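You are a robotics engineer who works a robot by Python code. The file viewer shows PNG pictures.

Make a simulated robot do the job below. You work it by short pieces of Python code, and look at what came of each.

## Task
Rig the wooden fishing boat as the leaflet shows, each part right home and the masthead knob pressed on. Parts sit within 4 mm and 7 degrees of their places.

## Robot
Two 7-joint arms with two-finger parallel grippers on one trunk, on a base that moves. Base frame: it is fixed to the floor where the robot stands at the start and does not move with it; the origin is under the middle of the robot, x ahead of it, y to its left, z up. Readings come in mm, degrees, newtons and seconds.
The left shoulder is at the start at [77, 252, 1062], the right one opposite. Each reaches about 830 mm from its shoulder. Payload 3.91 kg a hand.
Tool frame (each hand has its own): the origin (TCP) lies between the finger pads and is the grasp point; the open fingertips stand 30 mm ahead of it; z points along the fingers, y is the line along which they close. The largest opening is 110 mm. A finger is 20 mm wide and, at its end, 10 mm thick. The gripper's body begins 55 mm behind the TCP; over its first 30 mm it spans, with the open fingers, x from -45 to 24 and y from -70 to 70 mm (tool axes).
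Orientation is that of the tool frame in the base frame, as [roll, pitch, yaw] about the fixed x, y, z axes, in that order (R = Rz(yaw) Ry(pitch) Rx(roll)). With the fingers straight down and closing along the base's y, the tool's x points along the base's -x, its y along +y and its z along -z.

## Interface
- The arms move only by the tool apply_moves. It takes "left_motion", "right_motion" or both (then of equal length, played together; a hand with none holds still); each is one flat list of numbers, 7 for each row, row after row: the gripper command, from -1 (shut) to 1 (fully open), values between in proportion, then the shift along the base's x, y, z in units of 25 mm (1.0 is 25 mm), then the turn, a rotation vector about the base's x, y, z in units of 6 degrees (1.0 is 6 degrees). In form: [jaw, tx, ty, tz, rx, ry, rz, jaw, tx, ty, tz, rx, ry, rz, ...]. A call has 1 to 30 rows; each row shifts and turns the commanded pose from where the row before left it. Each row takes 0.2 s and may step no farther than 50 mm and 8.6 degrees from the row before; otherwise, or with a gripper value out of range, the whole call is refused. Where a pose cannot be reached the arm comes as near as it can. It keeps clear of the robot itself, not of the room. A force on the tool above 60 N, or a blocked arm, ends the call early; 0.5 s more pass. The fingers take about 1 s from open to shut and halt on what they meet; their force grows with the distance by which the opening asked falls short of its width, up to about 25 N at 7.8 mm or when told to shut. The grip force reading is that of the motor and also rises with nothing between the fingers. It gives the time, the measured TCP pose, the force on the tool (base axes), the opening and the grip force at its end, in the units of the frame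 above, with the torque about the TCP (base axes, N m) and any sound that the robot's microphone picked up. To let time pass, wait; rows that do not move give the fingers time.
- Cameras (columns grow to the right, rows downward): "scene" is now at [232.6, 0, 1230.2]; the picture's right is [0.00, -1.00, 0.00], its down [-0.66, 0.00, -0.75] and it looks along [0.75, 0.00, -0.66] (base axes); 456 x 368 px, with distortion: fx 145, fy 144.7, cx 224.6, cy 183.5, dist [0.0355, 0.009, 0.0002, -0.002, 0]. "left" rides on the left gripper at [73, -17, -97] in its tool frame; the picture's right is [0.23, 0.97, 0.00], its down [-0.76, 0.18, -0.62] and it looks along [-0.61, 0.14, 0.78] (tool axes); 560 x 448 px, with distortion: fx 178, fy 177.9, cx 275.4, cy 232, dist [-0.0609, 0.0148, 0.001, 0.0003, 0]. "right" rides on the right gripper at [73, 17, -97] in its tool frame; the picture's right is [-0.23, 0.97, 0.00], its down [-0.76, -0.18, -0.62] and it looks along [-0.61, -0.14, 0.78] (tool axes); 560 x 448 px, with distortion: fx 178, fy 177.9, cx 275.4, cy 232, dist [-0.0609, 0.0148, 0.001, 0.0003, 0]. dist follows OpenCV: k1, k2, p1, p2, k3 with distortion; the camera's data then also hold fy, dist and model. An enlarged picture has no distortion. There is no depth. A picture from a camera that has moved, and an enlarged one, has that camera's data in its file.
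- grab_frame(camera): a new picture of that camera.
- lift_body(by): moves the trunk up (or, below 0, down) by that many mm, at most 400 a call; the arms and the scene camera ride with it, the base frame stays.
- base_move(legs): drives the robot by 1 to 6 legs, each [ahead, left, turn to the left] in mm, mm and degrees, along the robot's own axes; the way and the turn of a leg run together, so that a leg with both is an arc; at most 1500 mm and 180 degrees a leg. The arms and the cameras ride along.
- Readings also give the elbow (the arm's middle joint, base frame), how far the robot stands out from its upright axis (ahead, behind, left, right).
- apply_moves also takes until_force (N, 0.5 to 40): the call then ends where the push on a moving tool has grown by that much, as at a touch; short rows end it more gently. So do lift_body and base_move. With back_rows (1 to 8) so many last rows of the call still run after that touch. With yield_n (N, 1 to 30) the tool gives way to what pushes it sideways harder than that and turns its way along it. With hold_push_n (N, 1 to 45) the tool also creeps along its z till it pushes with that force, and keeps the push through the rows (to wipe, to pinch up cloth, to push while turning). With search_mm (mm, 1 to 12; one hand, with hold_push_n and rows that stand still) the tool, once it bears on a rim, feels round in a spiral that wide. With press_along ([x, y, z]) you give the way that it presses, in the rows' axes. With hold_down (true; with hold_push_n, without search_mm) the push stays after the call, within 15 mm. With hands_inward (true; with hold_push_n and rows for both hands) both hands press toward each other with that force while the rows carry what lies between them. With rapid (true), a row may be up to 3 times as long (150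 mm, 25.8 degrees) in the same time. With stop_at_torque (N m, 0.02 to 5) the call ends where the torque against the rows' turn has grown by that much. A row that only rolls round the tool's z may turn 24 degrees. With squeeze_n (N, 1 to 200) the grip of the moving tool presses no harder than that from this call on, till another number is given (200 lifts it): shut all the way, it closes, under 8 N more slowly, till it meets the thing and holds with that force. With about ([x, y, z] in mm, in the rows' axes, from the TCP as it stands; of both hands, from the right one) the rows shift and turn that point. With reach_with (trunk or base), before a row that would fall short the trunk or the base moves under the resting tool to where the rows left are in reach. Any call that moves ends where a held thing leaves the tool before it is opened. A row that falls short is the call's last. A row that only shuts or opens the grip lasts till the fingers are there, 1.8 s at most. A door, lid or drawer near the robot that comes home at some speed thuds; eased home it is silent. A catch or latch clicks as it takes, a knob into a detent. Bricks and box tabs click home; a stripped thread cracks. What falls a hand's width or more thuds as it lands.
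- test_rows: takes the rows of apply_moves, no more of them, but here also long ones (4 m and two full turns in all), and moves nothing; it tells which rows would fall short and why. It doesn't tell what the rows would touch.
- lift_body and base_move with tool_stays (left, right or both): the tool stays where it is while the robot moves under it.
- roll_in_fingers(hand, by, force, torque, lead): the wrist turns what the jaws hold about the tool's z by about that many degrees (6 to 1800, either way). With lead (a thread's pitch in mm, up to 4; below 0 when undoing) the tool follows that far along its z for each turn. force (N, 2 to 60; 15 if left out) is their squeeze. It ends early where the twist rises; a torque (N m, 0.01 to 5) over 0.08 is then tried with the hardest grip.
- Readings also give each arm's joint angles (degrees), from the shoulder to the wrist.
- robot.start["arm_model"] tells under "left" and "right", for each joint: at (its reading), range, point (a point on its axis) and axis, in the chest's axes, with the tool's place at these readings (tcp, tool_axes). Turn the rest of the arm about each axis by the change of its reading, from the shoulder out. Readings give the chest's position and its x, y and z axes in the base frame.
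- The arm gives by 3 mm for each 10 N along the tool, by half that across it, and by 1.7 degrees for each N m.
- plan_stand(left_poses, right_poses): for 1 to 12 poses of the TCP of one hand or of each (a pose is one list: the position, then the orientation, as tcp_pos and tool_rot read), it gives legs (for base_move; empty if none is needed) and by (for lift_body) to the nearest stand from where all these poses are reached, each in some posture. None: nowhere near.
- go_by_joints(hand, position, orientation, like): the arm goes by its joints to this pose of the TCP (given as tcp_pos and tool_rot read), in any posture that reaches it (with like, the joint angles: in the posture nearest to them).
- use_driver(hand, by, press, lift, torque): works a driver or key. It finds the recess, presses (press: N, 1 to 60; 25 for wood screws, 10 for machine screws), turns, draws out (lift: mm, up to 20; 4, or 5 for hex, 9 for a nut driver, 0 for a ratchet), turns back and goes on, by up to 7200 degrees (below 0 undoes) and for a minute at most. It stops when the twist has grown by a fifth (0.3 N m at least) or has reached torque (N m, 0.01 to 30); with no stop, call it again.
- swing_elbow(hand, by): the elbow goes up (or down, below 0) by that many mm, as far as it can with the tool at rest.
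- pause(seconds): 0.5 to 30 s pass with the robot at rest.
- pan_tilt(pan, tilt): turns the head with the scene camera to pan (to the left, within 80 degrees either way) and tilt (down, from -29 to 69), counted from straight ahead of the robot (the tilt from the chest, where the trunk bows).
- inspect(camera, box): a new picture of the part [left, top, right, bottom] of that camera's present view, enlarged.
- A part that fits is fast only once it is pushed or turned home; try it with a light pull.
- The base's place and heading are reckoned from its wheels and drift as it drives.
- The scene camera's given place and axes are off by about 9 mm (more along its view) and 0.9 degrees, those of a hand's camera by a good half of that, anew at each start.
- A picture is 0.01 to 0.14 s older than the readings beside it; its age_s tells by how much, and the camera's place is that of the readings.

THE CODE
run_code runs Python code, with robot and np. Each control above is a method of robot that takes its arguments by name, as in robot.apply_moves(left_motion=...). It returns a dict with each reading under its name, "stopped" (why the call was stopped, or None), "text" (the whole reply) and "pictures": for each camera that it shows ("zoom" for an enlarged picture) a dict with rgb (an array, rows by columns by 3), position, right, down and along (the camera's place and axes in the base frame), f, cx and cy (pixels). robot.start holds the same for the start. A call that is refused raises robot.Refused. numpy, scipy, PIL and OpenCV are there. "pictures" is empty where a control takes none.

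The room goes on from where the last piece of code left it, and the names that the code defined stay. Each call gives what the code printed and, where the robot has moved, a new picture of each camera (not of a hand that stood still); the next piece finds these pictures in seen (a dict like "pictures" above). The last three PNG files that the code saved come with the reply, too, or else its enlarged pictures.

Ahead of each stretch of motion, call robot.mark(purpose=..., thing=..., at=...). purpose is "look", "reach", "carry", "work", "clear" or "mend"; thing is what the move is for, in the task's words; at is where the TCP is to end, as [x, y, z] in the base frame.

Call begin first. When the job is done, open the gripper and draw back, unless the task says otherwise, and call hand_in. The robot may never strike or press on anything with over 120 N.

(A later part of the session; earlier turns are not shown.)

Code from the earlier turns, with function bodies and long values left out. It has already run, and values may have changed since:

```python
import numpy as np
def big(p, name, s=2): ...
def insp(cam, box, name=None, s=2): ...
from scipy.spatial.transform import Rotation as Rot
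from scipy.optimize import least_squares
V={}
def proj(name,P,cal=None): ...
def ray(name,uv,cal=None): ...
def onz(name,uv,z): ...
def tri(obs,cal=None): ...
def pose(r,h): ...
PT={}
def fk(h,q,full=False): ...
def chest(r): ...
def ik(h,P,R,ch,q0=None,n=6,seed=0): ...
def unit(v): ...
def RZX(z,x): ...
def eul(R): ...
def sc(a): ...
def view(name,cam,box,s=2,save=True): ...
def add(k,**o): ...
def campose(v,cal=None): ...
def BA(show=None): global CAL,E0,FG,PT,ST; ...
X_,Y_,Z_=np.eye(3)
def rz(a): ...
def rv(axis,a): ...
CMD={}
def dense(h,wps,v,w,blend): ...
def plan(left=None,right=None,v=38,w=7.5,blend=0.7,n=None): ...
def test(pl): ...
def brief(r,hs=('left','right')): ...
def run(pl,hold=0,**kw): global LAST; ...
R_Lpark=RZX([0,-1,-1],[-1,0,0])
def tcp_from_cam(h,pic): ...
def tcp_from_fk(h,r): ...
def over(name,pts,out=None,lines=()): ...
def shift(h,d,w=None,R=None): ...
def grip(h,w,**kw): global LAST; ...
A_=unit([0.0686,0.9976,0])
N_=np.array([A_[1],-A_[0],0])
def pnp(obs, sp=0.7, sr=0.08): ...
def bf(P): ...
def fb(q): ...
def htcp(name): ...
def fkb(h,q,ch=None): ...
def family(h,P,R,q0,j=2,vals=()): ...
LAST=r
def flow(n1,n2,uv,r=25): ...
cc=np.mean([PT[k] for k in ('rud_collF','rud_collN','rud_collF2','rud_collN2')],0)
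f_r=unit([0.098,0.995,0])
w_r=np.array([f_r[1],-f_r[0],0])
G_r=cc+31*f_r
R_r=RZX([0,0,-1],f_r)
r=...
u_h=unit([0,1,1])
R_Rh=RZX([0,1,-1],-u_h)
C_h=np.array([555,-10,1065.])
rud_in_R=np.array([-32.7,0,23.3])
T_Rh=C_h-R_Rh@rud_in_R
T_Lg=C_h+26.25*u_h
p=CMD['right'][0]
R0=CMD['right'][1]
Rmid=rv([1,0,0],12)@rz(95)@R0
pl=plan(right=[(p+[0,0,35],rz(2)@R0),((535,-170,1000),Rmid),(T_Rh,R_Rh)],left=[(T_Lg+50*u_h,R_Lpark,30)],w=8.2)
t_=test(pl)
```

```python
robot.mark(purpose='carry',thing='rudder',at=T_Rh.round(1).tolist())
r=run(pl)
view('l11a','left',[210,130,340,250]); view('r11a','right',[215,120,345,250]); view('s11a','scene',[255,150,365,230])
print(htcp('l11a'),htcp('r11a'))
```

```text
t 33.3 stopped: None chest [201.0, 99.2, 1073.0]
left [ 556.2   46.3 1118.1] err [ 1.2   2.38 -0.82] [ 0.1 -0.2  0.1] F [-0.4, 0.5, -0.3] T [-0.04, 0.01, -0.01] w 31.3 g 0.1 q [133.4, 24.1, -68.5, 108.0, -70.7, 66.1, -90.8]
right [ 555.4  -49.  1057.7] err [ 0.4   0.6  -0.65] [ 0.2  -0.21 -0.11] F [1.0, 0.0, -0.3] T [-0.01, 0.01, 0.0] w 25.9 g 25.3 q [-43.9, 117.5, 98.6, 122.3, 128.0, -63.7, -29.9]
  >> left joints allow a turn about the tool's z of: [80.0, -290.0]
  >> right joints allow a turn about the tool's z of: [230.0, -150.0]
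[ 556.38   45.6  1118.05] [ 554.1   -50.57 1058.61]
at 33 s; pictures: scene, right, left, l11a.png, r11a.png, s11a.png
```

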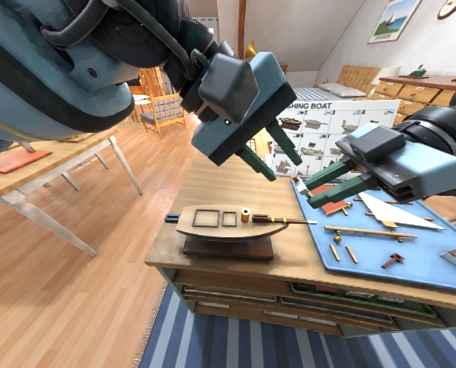

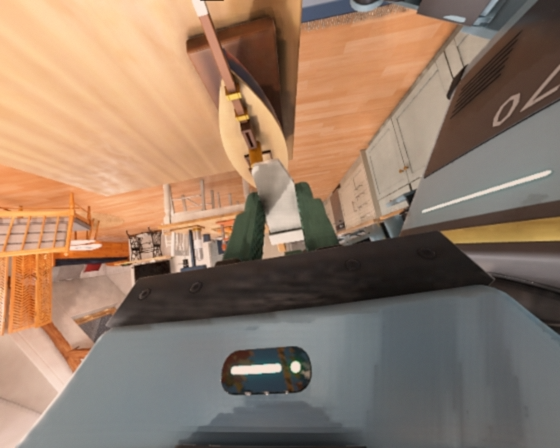

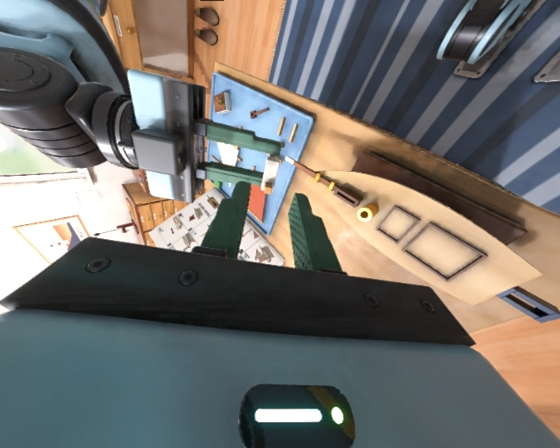

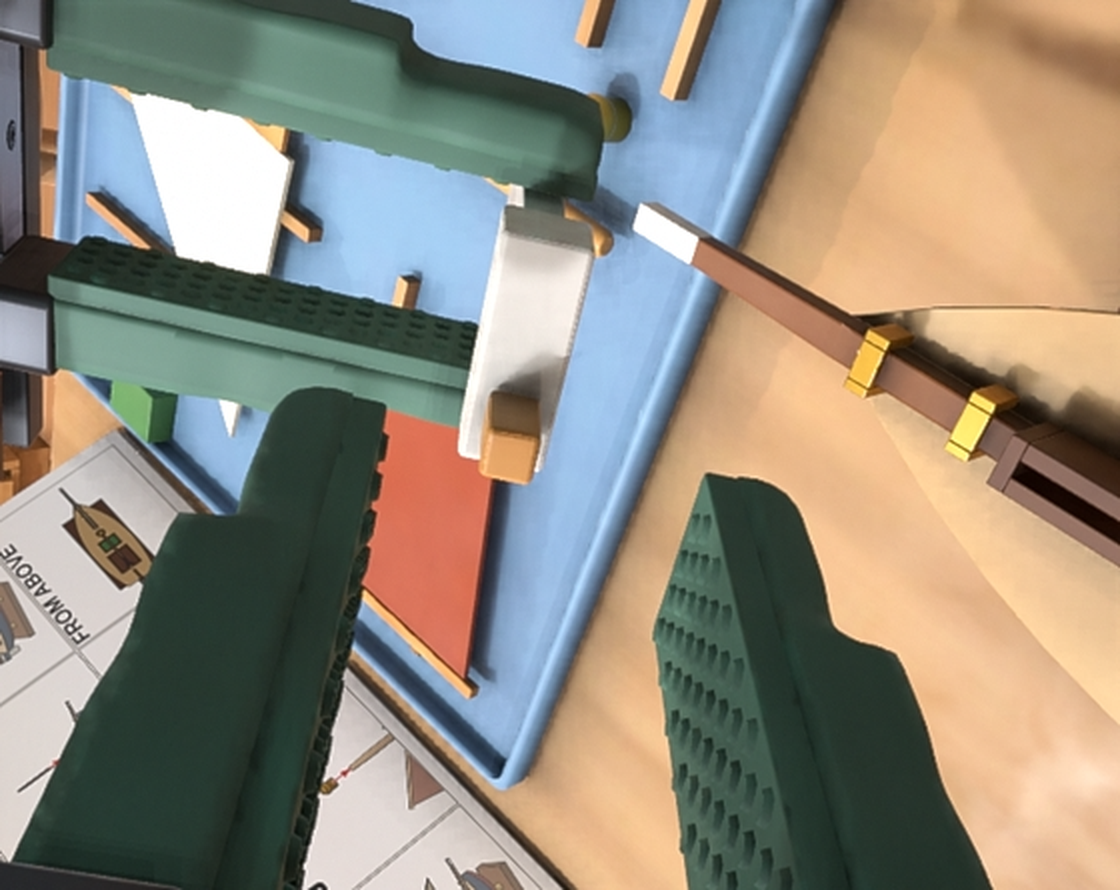

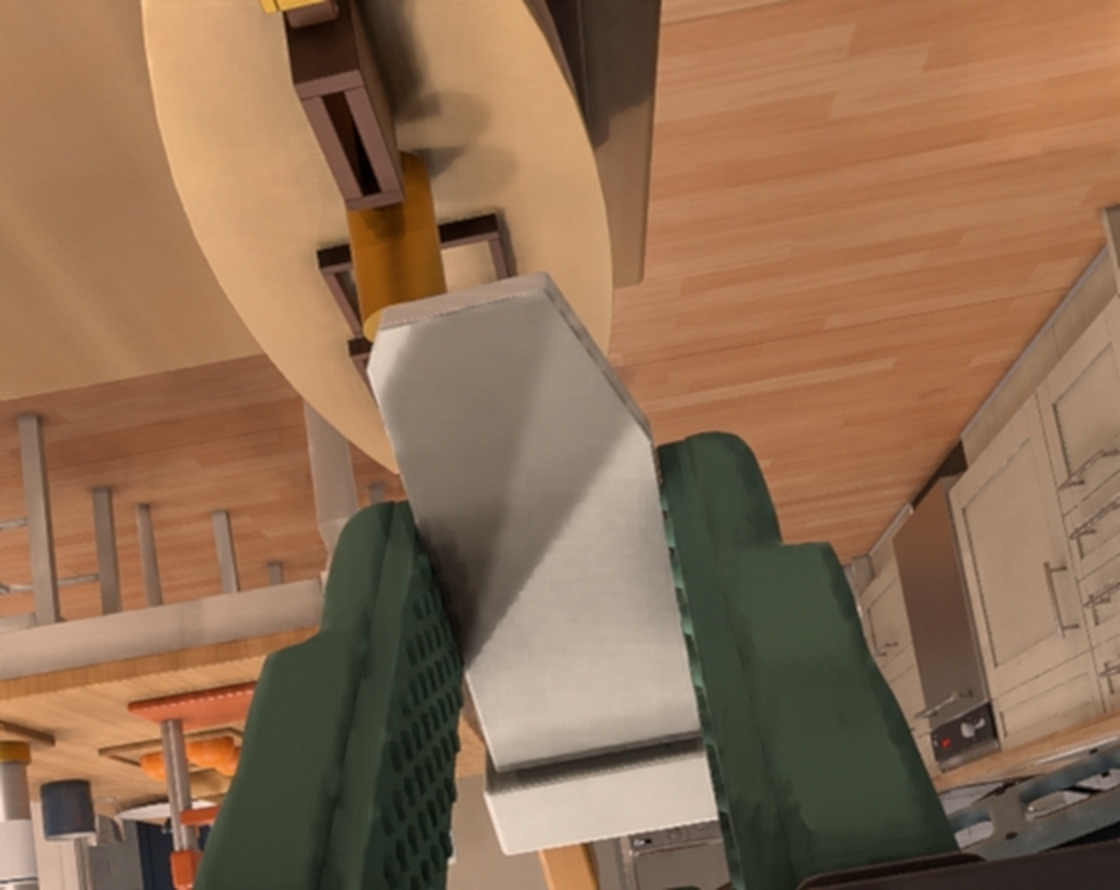

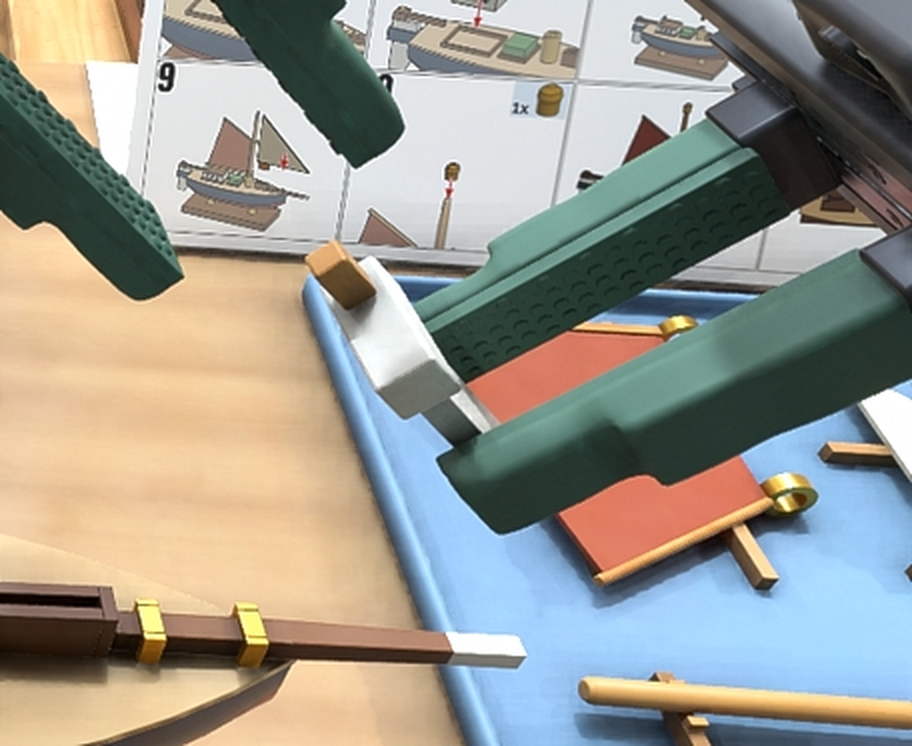

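```python
def fit_rigid(model,obs,P0,R0,sp=5,sr=4,verbose=True):
    def res(x):
        R=Rot.from_rotvec(np.radians(x[3:])).as_matrix()@R0; r=list(x/np.array([sp]*3+[sr]*3))
        for n,o in obs.items():
            for k,uv in o.items():
                P=P0+x[:3]+R@np.array(model[k],float); sg=np.hypot(1.2,V[n]['f']/np.linalg.norm(P-V[n]['pos'])*0.2); r+=list((proj(n,P)-uv)/sg)
        return np.array(r)
    s=least_squares(res,np.zeros(6),loss='soft_l1')
    if verbose: print('fit',s.x,'sd',np.sqrt(np.diag(np.linalg.inv(s.jac.T@s.jac))),'res',s.fun[6:].round(1))
    return P0+s.x[:3],Rot.from_rotvec(np.radians(s.x[3:])).as_matrix()@R0
def hpose(name): return htcp(name),pose(LAST,V[name]['cam'])[1]
def intool(name,P): p,R=hpose(name); return (np.array(P)-p)@R
a,e=tri({'l11a':(504,234),'s11a':(437,359)}); print(intool('l11a',a),e)
a,e=tri({'l11a':(592,249),'s11a':(378,390)}); print(intool('l11a',a),e)
a,e=tri({'l11a':(504,206),'s11a':(463,388)}); print(intool('l11a',a),e)
a,e=tri({'l11a':(588,220),'s11a':(405,418)}); print(intool('l11a',a),e)
a,e=tri({'l11a':(457,455),'r11a':(507,855),'s11a':(376,256)}); print(intool('l11a',a),e)
pR,RR=hpose('r11a'); print('from right pose',intool('l11a',pR+RR@rud_in_R))
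# left view only, with the depth known
p,R=hpose('l11a')
for uv in [(504,234),(592,249),(457,455),(545,472)]:
    o,d=ray('l11a',uv); o=(o-p)@R; d=d@R; print(o+d*(71.3-o[2])/d[2])
```

```text
[15.32 -6.86 74.36] [0.09 0.09]
[16.43  4.15 72.73] [0.05 0.05]
[15.9  -7.09 84.33] [0.01 0.01]
[17.04  3.89 82.73] [0.13 0.13]
[-13.42  -7.49  72.73] [0.55 0.22 0.41]
from right pose [ 2.51 -2.93 77.23]
[16.2  -6.88 71.3 ]
[16.83  3.95 71.3 ]
[-13.35  -7.43  71.3 ]
[-13.2   4.7  71.3]
at 33 s; pictures: none, as the robot has not moved
```

```python
RL=CMD['left'][1]
pl=plan(left=[shift('left',RL@np.array([1.3,-1.4,20]),26),shift('left',RL@np.array([1.3,-1.4,51.2]),22)],v=14,blend=0); t_=test(pl)
if 'every row' in t_['text']:
    robot.mark(purpose='reach',thing='rudder',at=pl['left'][1][-1].round(1).tolist())
    r=run(pl)
    view('l12a','left',[220,150,330,250]); view('s12a','scene',[270,160,350,220])
```

```text
{'left': 6} every row is in reach
t 35.1 stopped: None chest [201.1, 99.2, 1073.0]
left [ 556.2    9.  1083.3] err [ 2.5   2.28 -0.4 ] [-0.2 -0.2 -0. ] F [0.0, -0.2, -0.2] T [0.0, 0.0, 0.04] w 23.0 g 0.1 q [130.9, 19.4, -72.1, 107.6, -76.8, 61.8, -88.4]
  >> left joints allow a turn about the tool's z of: [80.0, -290.0]
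at 35 s; pictures: scene, left, l12a.png, s12a.png
```

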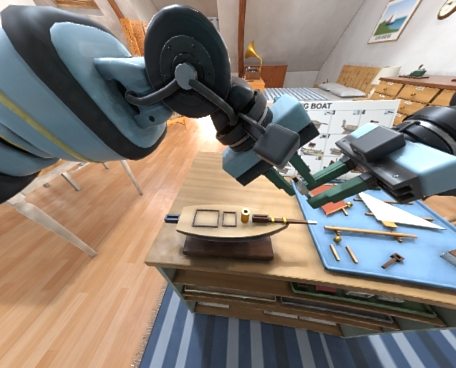

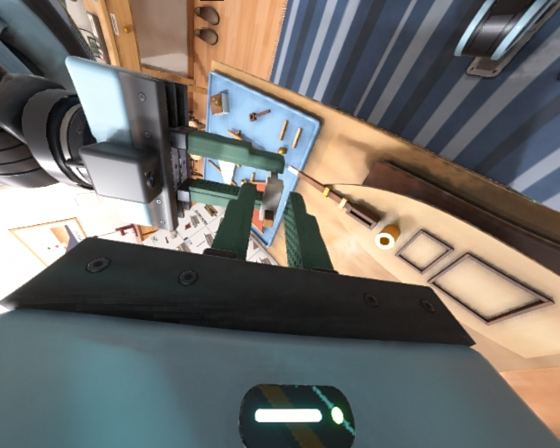

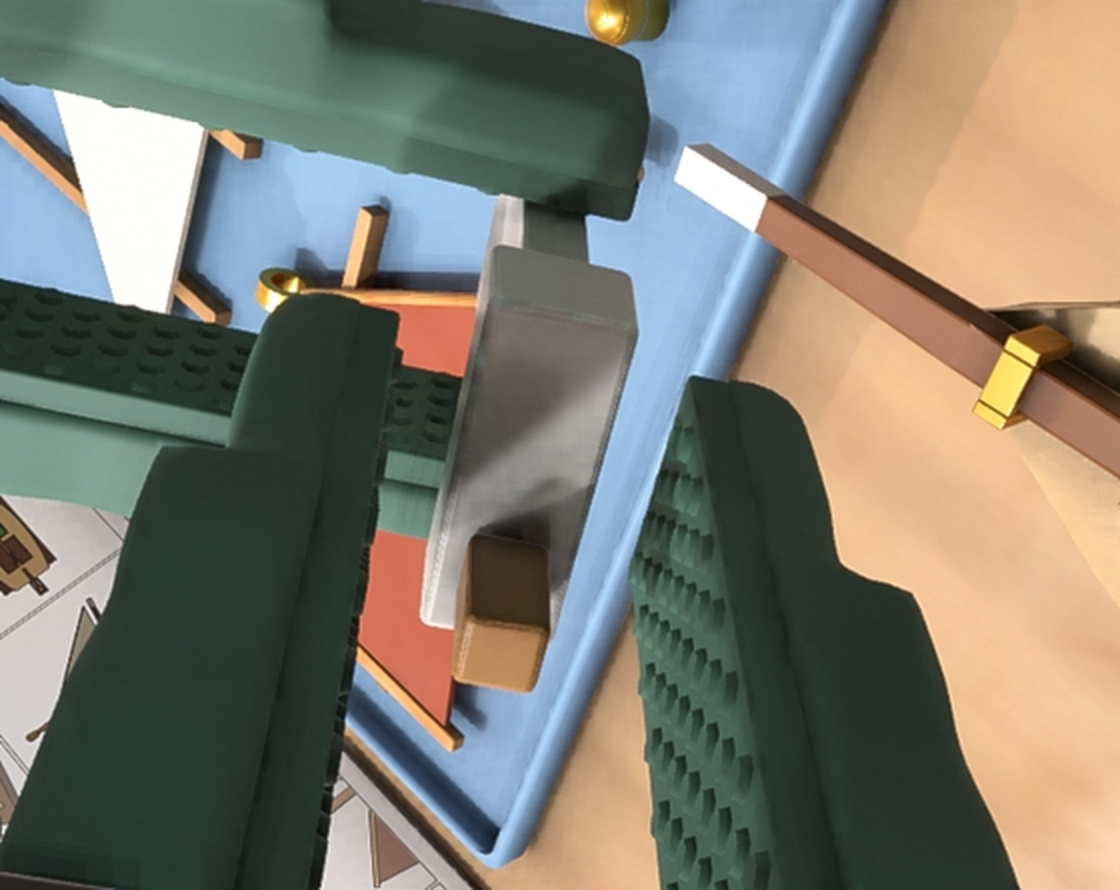

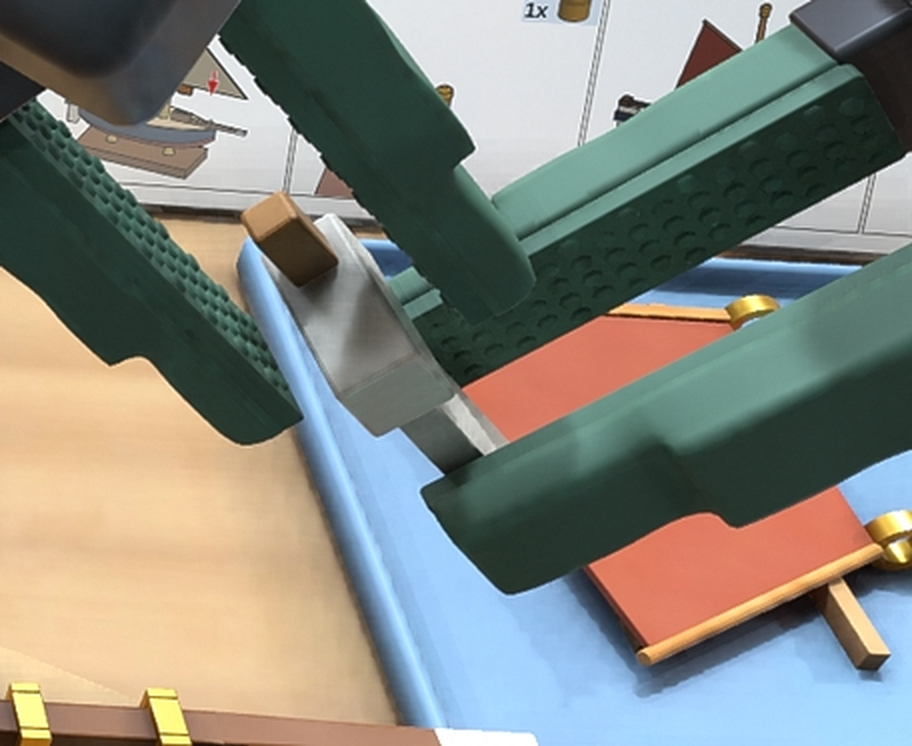

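```python
for o in [{'l12a':(487,304),'s12a':(417,353)},{'l12a':(637,329),'s12a':(340,398)},{'l12a':(494,245),'s12a':(453,392)},{'l12a':(629,272),'s12a':(378,436)}]:
    a,e=tri(o); print(intool('l12a',a),e)
print('fingers',[intool('l12a',tri(o)[0]) for o in [{'l12a':(397,315),'s12a':(478,324)},{'l12a':(692,377),'s12a':(303,417)}]])
```

```text
[15.86 -5.49 21.4 ] [0.83 0.83]
[16.08  5.9  21.89] [0.6 0.6]
[16.94 -5.55 30.62] [0.66 0.66]
[16.47  5.67 32.19] [0.61 0.61]
fingers [array([ 10.05, -12.46,  29.28]), array([ 9.91, 12.64, 29.26])]
at 35 s; pictures: none, as the robot has not moved
```

```python
robot.mark(purpose='reach',thing='rudder',at=CMD['left'][0].round(1).tolist())
r=grip('left',0)
if 8<r['left_gripper_width']<12:
    robot.mark(purpose='clear',thing='rudder',at=[550,-150,1075])
    r=grip('right',40); brief(r,['left'])
RS=np.mean([PT[k] for k in ('rs_NS','rs_FS','rs_FB','rs_NB')],0); print(RS)
R_Lr=RZX([0,0,-1],-A_); T_Lr=RS+[0.4,0,0]+1.0*A_+(6+90.4)*Z_+[-1.2,-1.2,0.5]
pL=CMD['left'][0]; pR=CMD['right'][0]; zR=CMD['right'][1][:,2]
pl=plan(left=[(pL+[0,25,8],R_Lpark),(T_Lr+[0,-15,30],rv([1,0,0],-3)@rz(-8)@R_Lr),(T_Lr,R_Lr)],right=[(pR-25*zR,None,40),(pR+[-5,-110,15],RZX([0,.5,-.87],[-.3,-1,0]),30)],w=8); t_=test(pl)
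```

```text
t 35.7 stopped: None chest [201.1, 99.2, 1073.0]
left [ 556.2    9.  1083.3] err [ 2.5   2.28 -0.4 ] [-0.2 -0.2 -0. ] F [-1.1, 0.2, -0.1] T [-0.02, 0.05, -0.03] w 11.1 g 25.0 q [130.9, 19.4, -72.1, 107.6, -76.7, 61.8, -88.4]
  >> left joints allow a turn about the tool's z of: [80.0, -290.0]
t 36.3 stopped: None chest [201.1, 99.2, 1073.0]
right [ 555.5  -49.  1057.7] err [ 0.5   0.6  -0.65] [ 0.1  -0.28 -0.38] F [-0.4, -0.3, 0.8] T [0.03, 0.03, 0.04] w 39.9 g 0.1 q [-43.9, 117.5, 98.5, 122.3, 128.0, -63.7, -29.7]
  >> right joints allow a turn about the tool's z of: [230.0, -150.0]
t 36.3 stopped: None chest [201.1, 99.2, 1073.0]
left [ 556.2    9.  1083.2] err [ 2.5   2.28 -0.5 ] [-0.2 -0.2 -0. ] F [-0.5, 0.3, -0.1] T [-0.01, 0.0, 0.02] w 11.0 g 25.3 q [130.9, 19.4, -72.1, 107.7, -76.8, 61.8, -88.4]
  >> right joints allow a turn about the tool's z of: [230.0, -150.0]
[600.31 247.66 919.97]
{'left': 15, 'right': 15} every row is in reach
at 36 s; pictures: scene, right, left
```

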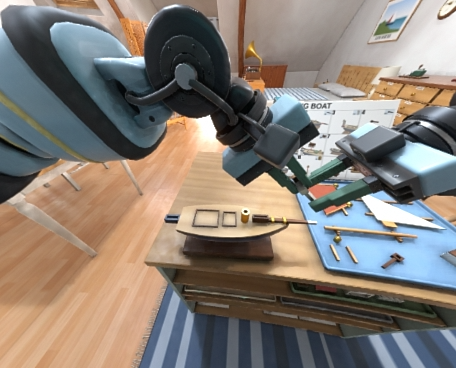

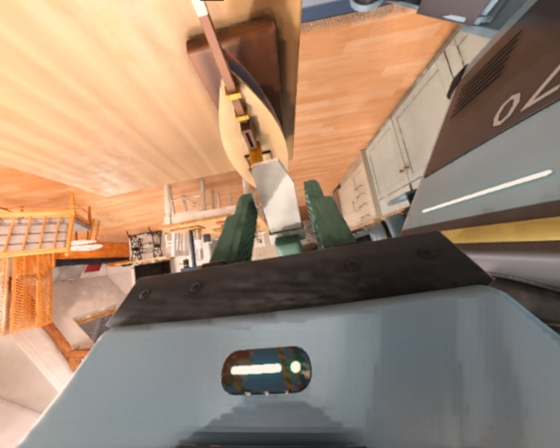

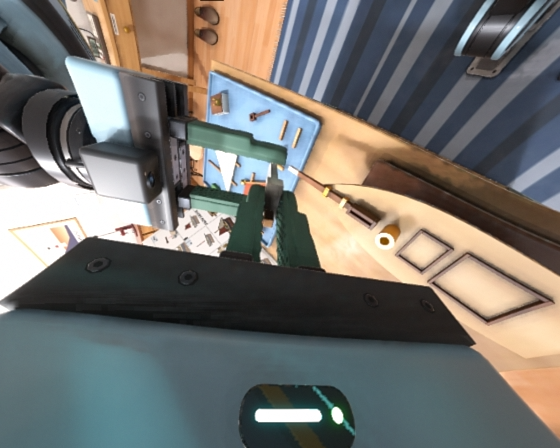

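```python
robot.mark(purpose='carry',thing='rudder',at=T_Lr.round(1).tolist())
r=run(pl)
view('l13a','left',[225,160,325,260]); view('s13a','scene',[135,165,215,235]); print(htcp('l13a'))
```

```text
t 39.9 stopped: None chest [201.0, 99.1, 1073.0]
left [ 598.9  249.9 1016.4] err [-0.68  2.45 -0.47] [ 0.48 -0.33 -0.07] F [0.2, 0.4, -0.8] T [0.0, 0.01, -0.01] w 11.0 g 24.5 q [146.0, 37.1, -93.8, 109.0, -69.1, 94.3, -22.2]
right [ 551.2 -159.6 1073.7] err [ 1.2  -0.    0.35] [ 0.05 -0.16 -0.11] F [0.0, 0.1, -0.3] T [-0.01, 0.02, 0.01] w 30.8 g 0.1 q [-35.6, 109.9, 96.9, 116.4, 128.4, -87.0, -17.3]
  >> left joints allow a turn about the tool's z of: [150.0, -200.0]
  >> right joints allow a turn about the tool's z of: [190.0, -160.0]
[ 599.7   248.31 1014.75]
at 40 s; pictures: scene, right, left, l13a.png, s13a.png
```

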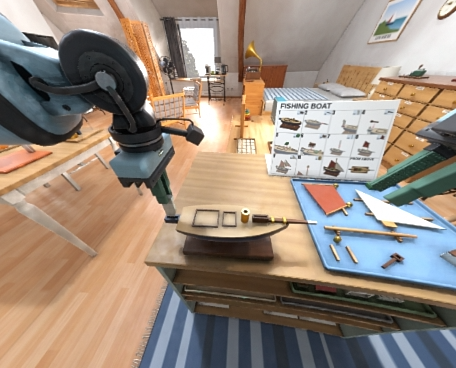

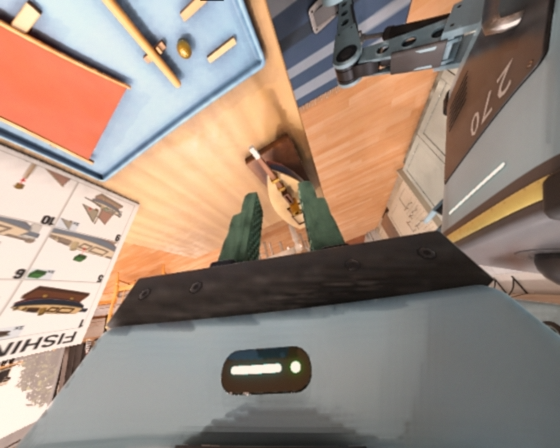

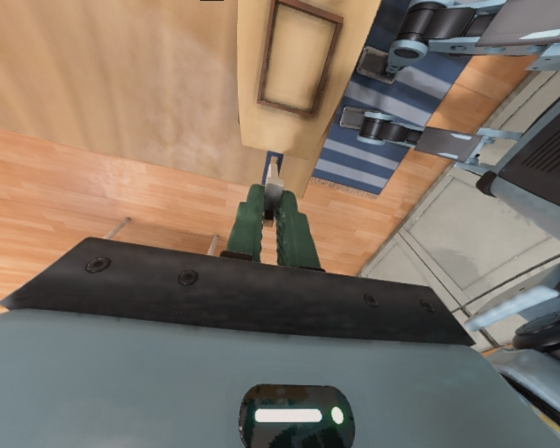

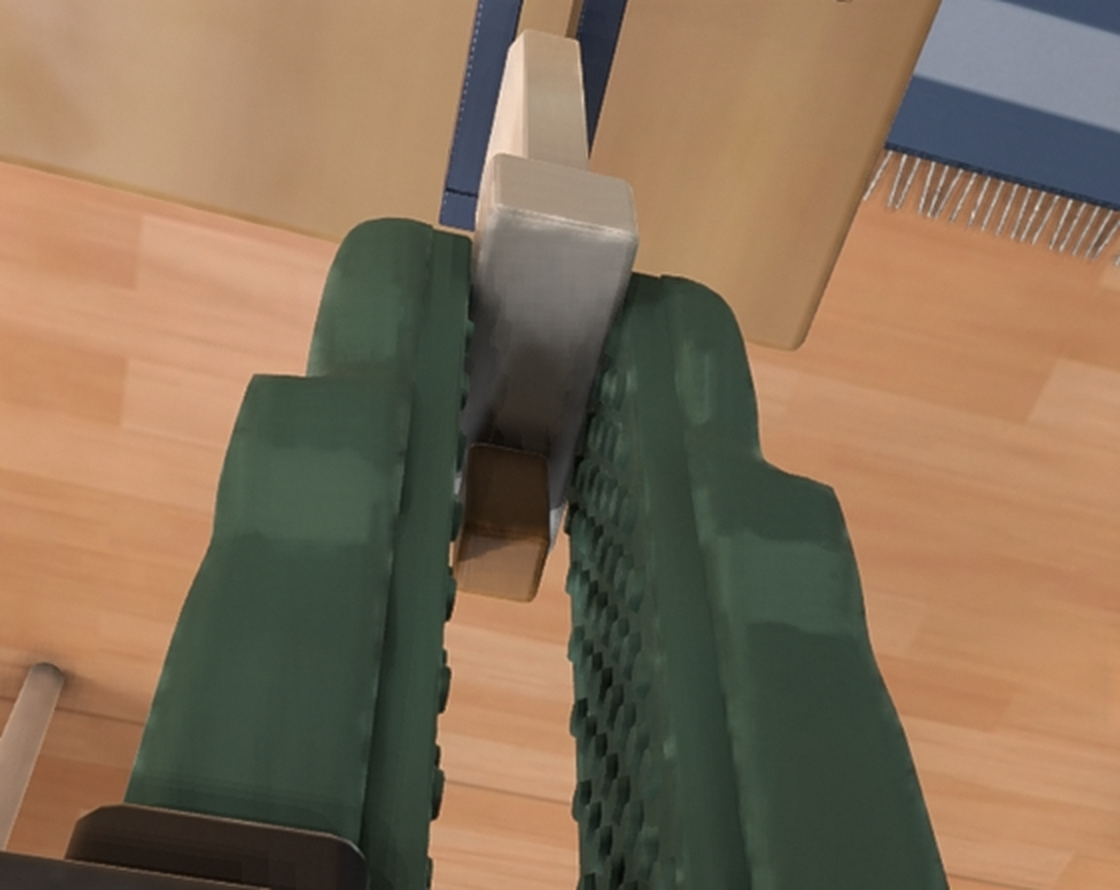

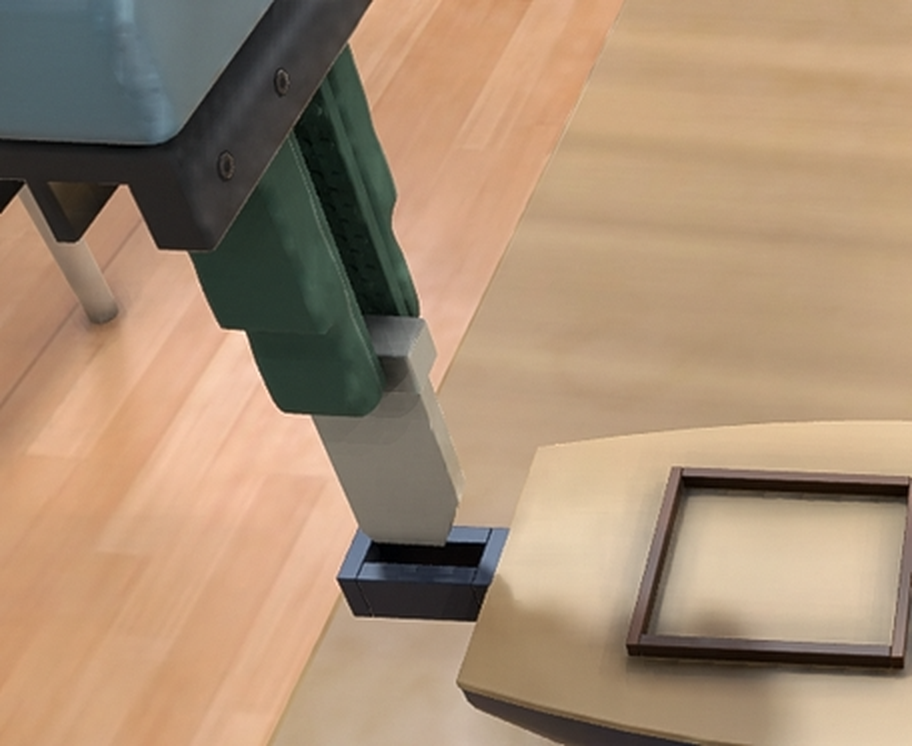

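```python
view('l13b','left',[235,135,315,200]); view('s13b','scene',[152,190,198,230])
# rudder outline in the tray's views, for its model
view('r13c','right',[270,170,320,230])
```

```text
at 40 s; pictures: l13b.png, s13b.png, r13c.png
```

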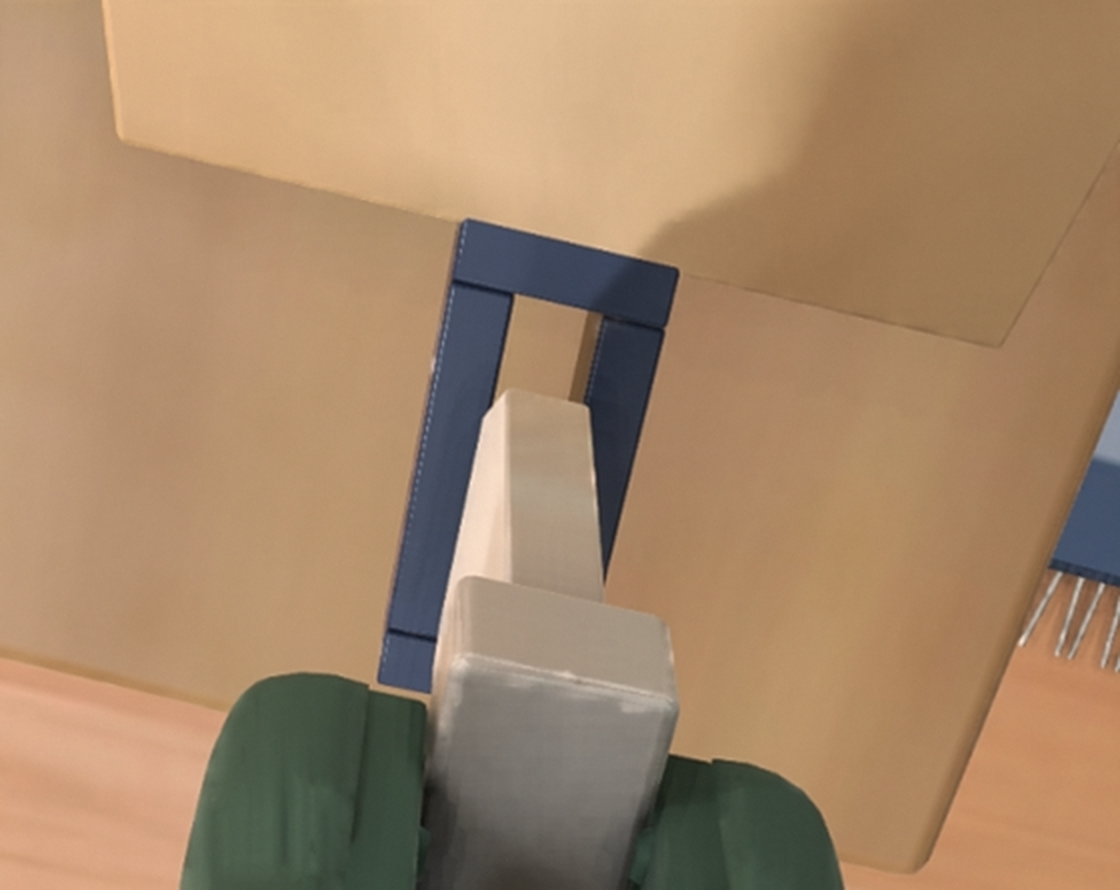

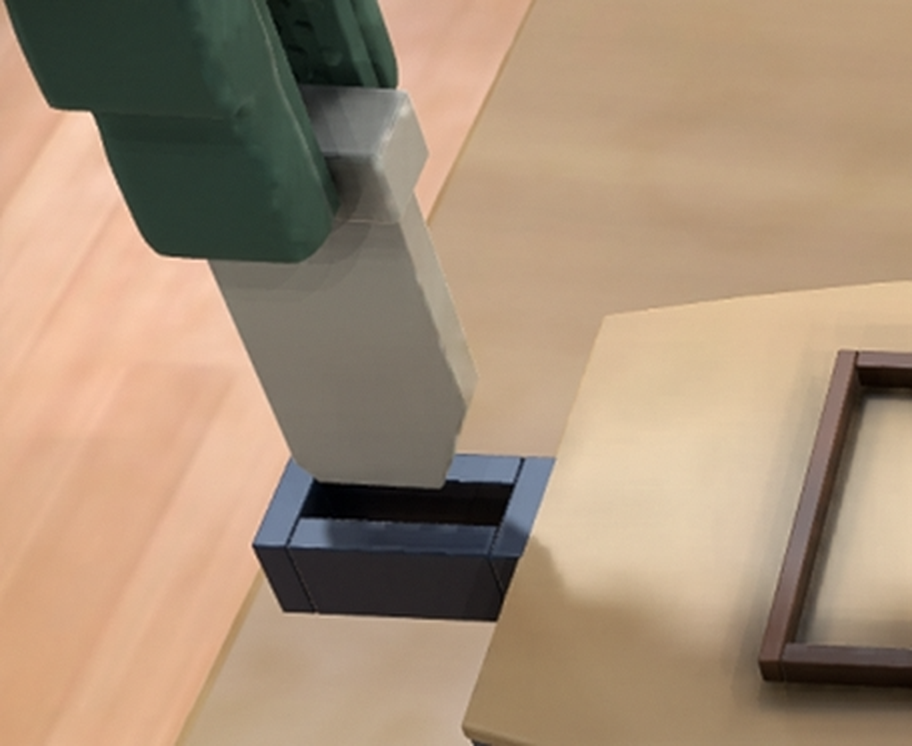

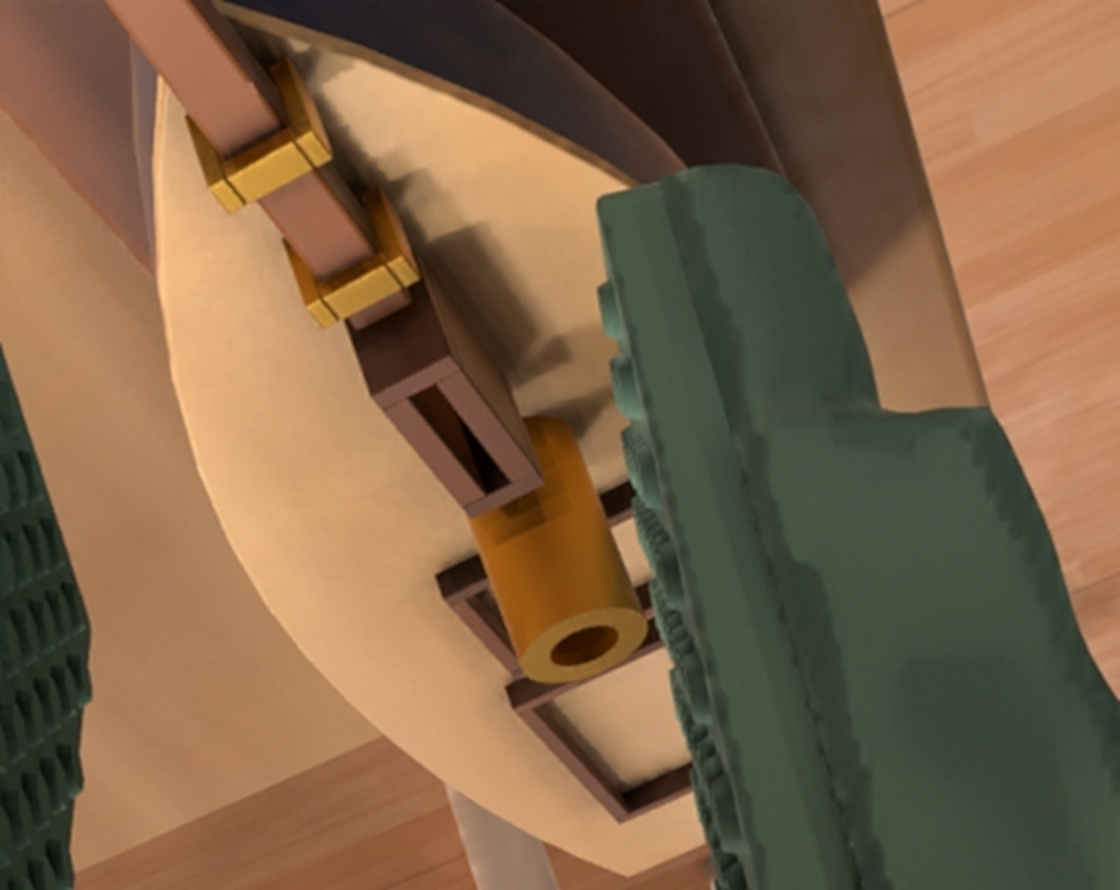

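```python
pnp({'l13b':{'rs_FB':(513,293),'rs_NB':(601,314),'rud_FS':(377,683),'stern_F':(119,140),'stern_N':(1001,347)}},sp=1.2,sr=.1)
pnp({'s13b':{'rs_FS':(314,480),'rs_NS':(299,517),'rs_FB':(514,485),'rs_NB':(499,526),'rud_NS':(252,545),'stern_F':(605,317),'stern_N':(462,726),'cab_FS':(839,351),'cab_NS':(759,660)}},sp=1.2,sr=.1)
RB=np.c_[N_,A_,Z_]
MR={'chF':(3,-13.5,-41),'chN':(-3,-13.5,-41),'cbF':(5.6,-15.4,0),'cbN':(-5.6,-15.4,0),'ctF':(5.6,-15.4,10.5),'ctN':(-5.6,-15.4,10.5),'ftN':(-3,-6.5,-59),'faN':(-3,10.5,-59),'acN':(-3,13.5,-54.5)}
ob={'l13b':{'chF':(507,390),'chN':(588,405),'cbF':(467,577),'cbN':(668,619),'ctF':(459,655),'ctN':(676,702)},
    's13b':{'ftN':(443,488),'chN':(466,410),'chF':(478,378),'ctF':(404,91),'ctN':(374,156),'cbF':(428,152),'cbN':(399,222)}}
P,R=fit_rigid(MR,ob,RS+65*Z_,RB)
print('slot',bf(RS),[bf(PT[k]) for k in ('rs_NS','rs_FS','rs_FB','rs_NB')]); print('collar',bf(P),'rot',np.degrees(Rot.from_matrix(RB.T@R).as_rotvec()),'foot',bf(P+R@[0,0,-59]))
for k in ('chF','chN','cbF','cbN','ctF','ctN'): a,e=tri({n:ob[n][k] for n in ob}); print(k,bf(a),e)
def onplane(name,uv,P0,n):
    o,d=ray(name,uv); return o+d*((P0-o)@n)/(d@n)
for uv in [(314,481),(297,463),(208,262),(443,488),(466,410),(400,225)]: print(uv,bf(onplane('s13b',uv,P-3*R[:,0],R[:,0])))
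```

```text
pnp ('left', (np.float64(611.0), np.float64(173.5), np.float64(1111.2))) [ 0.59 -0.78  1.03 -0.01 -0.01 -0.  ] max res 1.4
pnp ('scene', (np.float64(373.0), np.float64(100.2), np.float64(1230.4))) [ 0.42 -0.48 -0.49  0.   -0.03 -0.19] max res 2.5
fit [ 0.4  -0.97 -0.74  0.55 -0.74  0.1 ] sd [0.24 0.12 0.23 0.17 0.25 0.85] res [-1.3 -1.   0.7  0.6 -1.2  0.3 -0.1  0.8  0.2  0.5  0.8  0.1  0.1  1.5 -0.6  0.8  0.4 -1.8  2.   0.3  1.6  2.4 -0.1 -0.7 -0.3 -1. ]
slot [ -0.   182.12   0.57] [array([ -3.55, 195.98,   0.57]), array([  3.3 , 196.09,   0.57]), array([  3.53, 168.32,   0.56]), array([ -3.31, 168.07,   0.57])]
collar [  0.46 181.17  64.83] rot [ 0.6 -0.7  0.1] foot [  1.18 181.79   5.84]
chF [  3.69 168.27  23.4 ] [0.07 0.07]
chN [ -1.84 167.99  23.76] [0. 0.]
cbF [  5.87 165.68  64.75] [0.01 0.01]
cbN [ -5.14 165.75  64.27] [0.01 0.01]
ctF [  5.98 165.87  75.23] [0.26 0.26]
ctN [ -5.04 165.71  75.63] [0.24 0.24]
(314, 481) [ -1.85 192.85   6.7 ]
(297, 463) [ -1.9  194.1   10.66]
(208, 262) [ -2.41 193.84  52.16]
(443, 488) [ -1.82 175.17   6.36]
(466, 410) [ -2.02 167.87  23.99]
(400, 225) [ -2.46 167.44  60.63]
at 40 s; pictures: none, as the robot has not moved
```

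```python
Rn=rv(A_,0.7)@rv(N_,-0.4)@CMD['left'][1]
robot.mark(purpose='carry',thing='rudder',at=[600,250,951])
r=run(plan(left=[shift('left',1.5*A_-2.5*Z_,R=Rn),shift('left',1.5*A_-65.5*Z_,R=Rn)],v=5,w=0.5,blend=0),until_force=2.5)
view('l14a','left',[235,150,315,230]); view('s14a','scene',[150,190,200,240]); print(htcp('l14a'))
```

```text
t 41.4 stopped: stopped in row 5 (left hand): the force on the tool changed by as much as was asked; the commanded pose now lies on the row's line, as far along as the tool got chest [201.0, 99.2, 1073.0]
left [ 600.9  250.9 1011.1] err [0. 0. 0.] [0. 0. 0.] F [-0.2, 0.0, -0.6] T [0.0, -0.03, 0.01] w 11.0 g 24.8 q [145.0, 37.3, -93.7, 108.5, -69.0, 94.1, -22.9]
  >> left joints allow a turn about the tool's z of: [150.0, -200.0]
  >> stopped in row 5 (left hand): the force on the tool changed by as much as was asked; the commanded pose now lies on the row's line, as far along as the tool got
[ 601.91  250.1  1011.69]
at 41 s; pictures: scene, left, l14a.png, s14a.png
```

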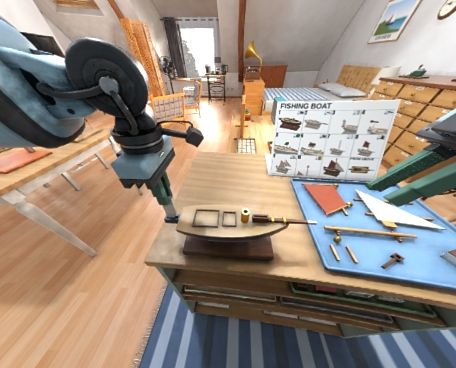

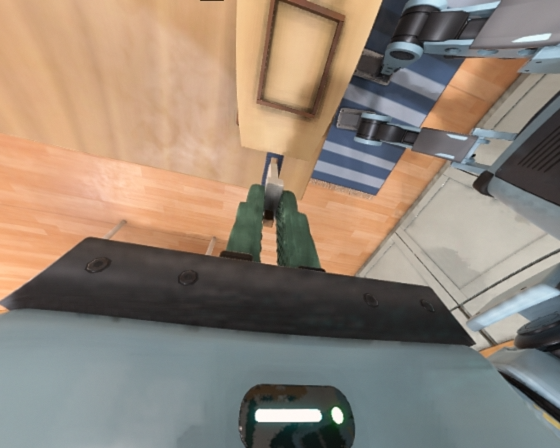

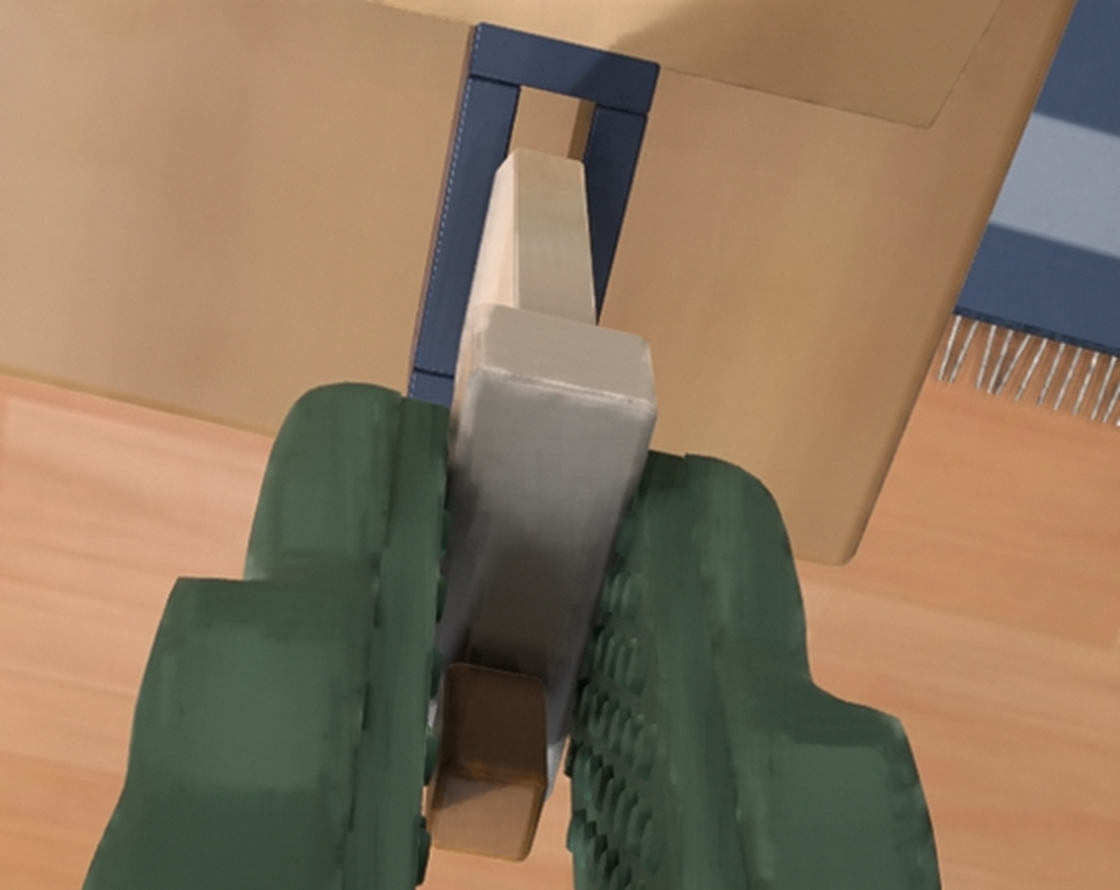

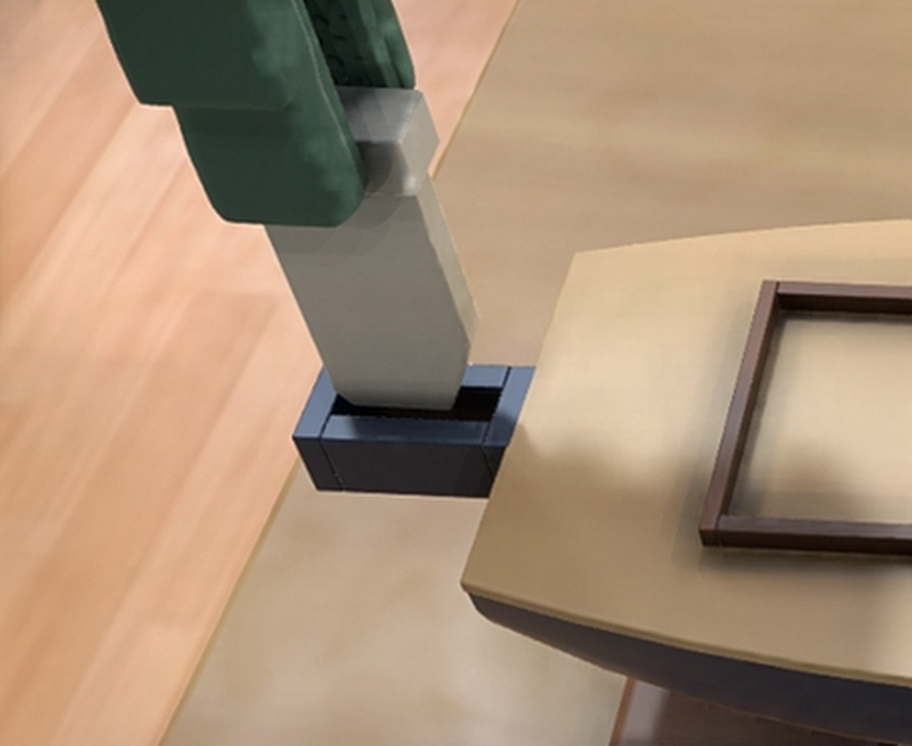

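```python
pnp({'l14a':{'rs_FB':(521,85),'rs_NB':(594,103),'stern_N':(932,127)}},sp=1.2,sr=.1)
pnp({'s14a':{'rs_NS':(329,416),'rs_FB':(502,390),'rs_NB':(489,422),'rud_NS':(292,437),'rud_FS':(324,365),'stern_F':(575,254),'stern_N':(461,582),'cab_FS':(763,280),'cab_NS':(699,528)}},sp=1.2,sr=.1)
ob={'l14a':{'chF':(517,148),'chN':(582,161),'cbF':(491,305),'cbN':(649,337),'ctF':(481,368),'ctN':(657,405)},
    's14a':{'ftN':(453,409),'chN':(469,345),'chF':(479,319),'ctF':(420,90),'ctN':(398,141),'cbF':(440,140),'cbN':(417,195)}}
MR.update(chF=(2.85,-13.2,-41),chN=(-2.85,-13.2,-41),ftN=(-2.85,-6.3,-58.5))
P,R=fit_rigid(MR,ob,RS+59*Z_,RB)
print('collar',bf(P),'rot',np.degrees(Rot.from_matrix(RB.T@R).as_rotvec()),'foot',bf(P+R@[0,0,-58.5]))
for k in ('chF','chN','cbF','cbN','ctF','ctN'): a,e=tri({n:ob[n][k] for n in ob}); print(k,bf(a),e)
print(LAST['left_tool_rot'],eul(Rn))
```

```text
pnp ('left', (np.float64(615.1), np.float64(176.2), np.float64(1108.6))) [-0.44 -1.67 -1.06 -0.03  0.01 -0.02] max res 1.8
pnp ('scene', (np.float64(372.9), np.float64(100.2), np.float64(1230.4))) [ 0.39 -0.24 -0.58  0.02 -0.02 -0.27] max res 3.9
fit [ 1.1  -0.55  0.24 -0.23  0.11  0.78] sd [0.25 0.12 0.25 0.16 0.24 0.84] res [-0.6 -0.4  0.7  0.3 -3.3 -0.5  0.7  0.2 -0.7  0.4  1.2  0.  -0.2  0.   0.1  0.8  0.1 -0.3  1.2  0.6  0.3  2.7 -0.9 -1.  -0.6 -1.2]
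collar [  1.13 181.65  59.81] rot [-0.24  0.1   0.78] foot [  1.03 181.4    1.31]
chF [  3.95 168.32  18.9 ] [0.03 0.03]
chN [ -1.46 168.23  18.99] [0.05 0.05]
cbF [  6.34 166.    60.18] [0.17 0.17]
cbN [ -4.19 166.26  59.36] [0.09 0.09]
ctF [  6.83 166.36  70.65] [0.2 0.2]
ctN [ -3.94 166.12  71.02] [0.12 0.12]
[179.3, -0.1, -93.9] [179.3   -0.4  -93.93]
at 41 s; pictures: none, as the robot has not moved
```

```python
d=-1.15*N_+0.5*A_
r=run(plan(left=[shift('left',d+0.3*Z_),shift('left',d-7*Z_)],v=1.6,blend=0),until_force=2.5)
view('l15a','left',[235,150,315,230]); view('s15a','scene',[150,190,200,240]); print(htcp('l15a'))
```

```text
t 43.3 stopped: None chest [201.1, 99.2, 1073.0]
left [ 601.2  251.9 1003.2] err [ 1.41  0.42 -0.9 ] [-0. -0. -0.] F [-0.1, 0.3, -0.5] T [-0.01, -0.03, -0.05] w 11.0 g 24.6 q [144.3, 37.7, -94.0, 109.3, -69.7, 93.5, -22.5]
  >> left joints allow a turn about the tool's z of: [150.0, -200.0]
[ 599.01  251.9  1003.69]
at 43 s; pictures: scene, left, l15a.png, s15a.png
```

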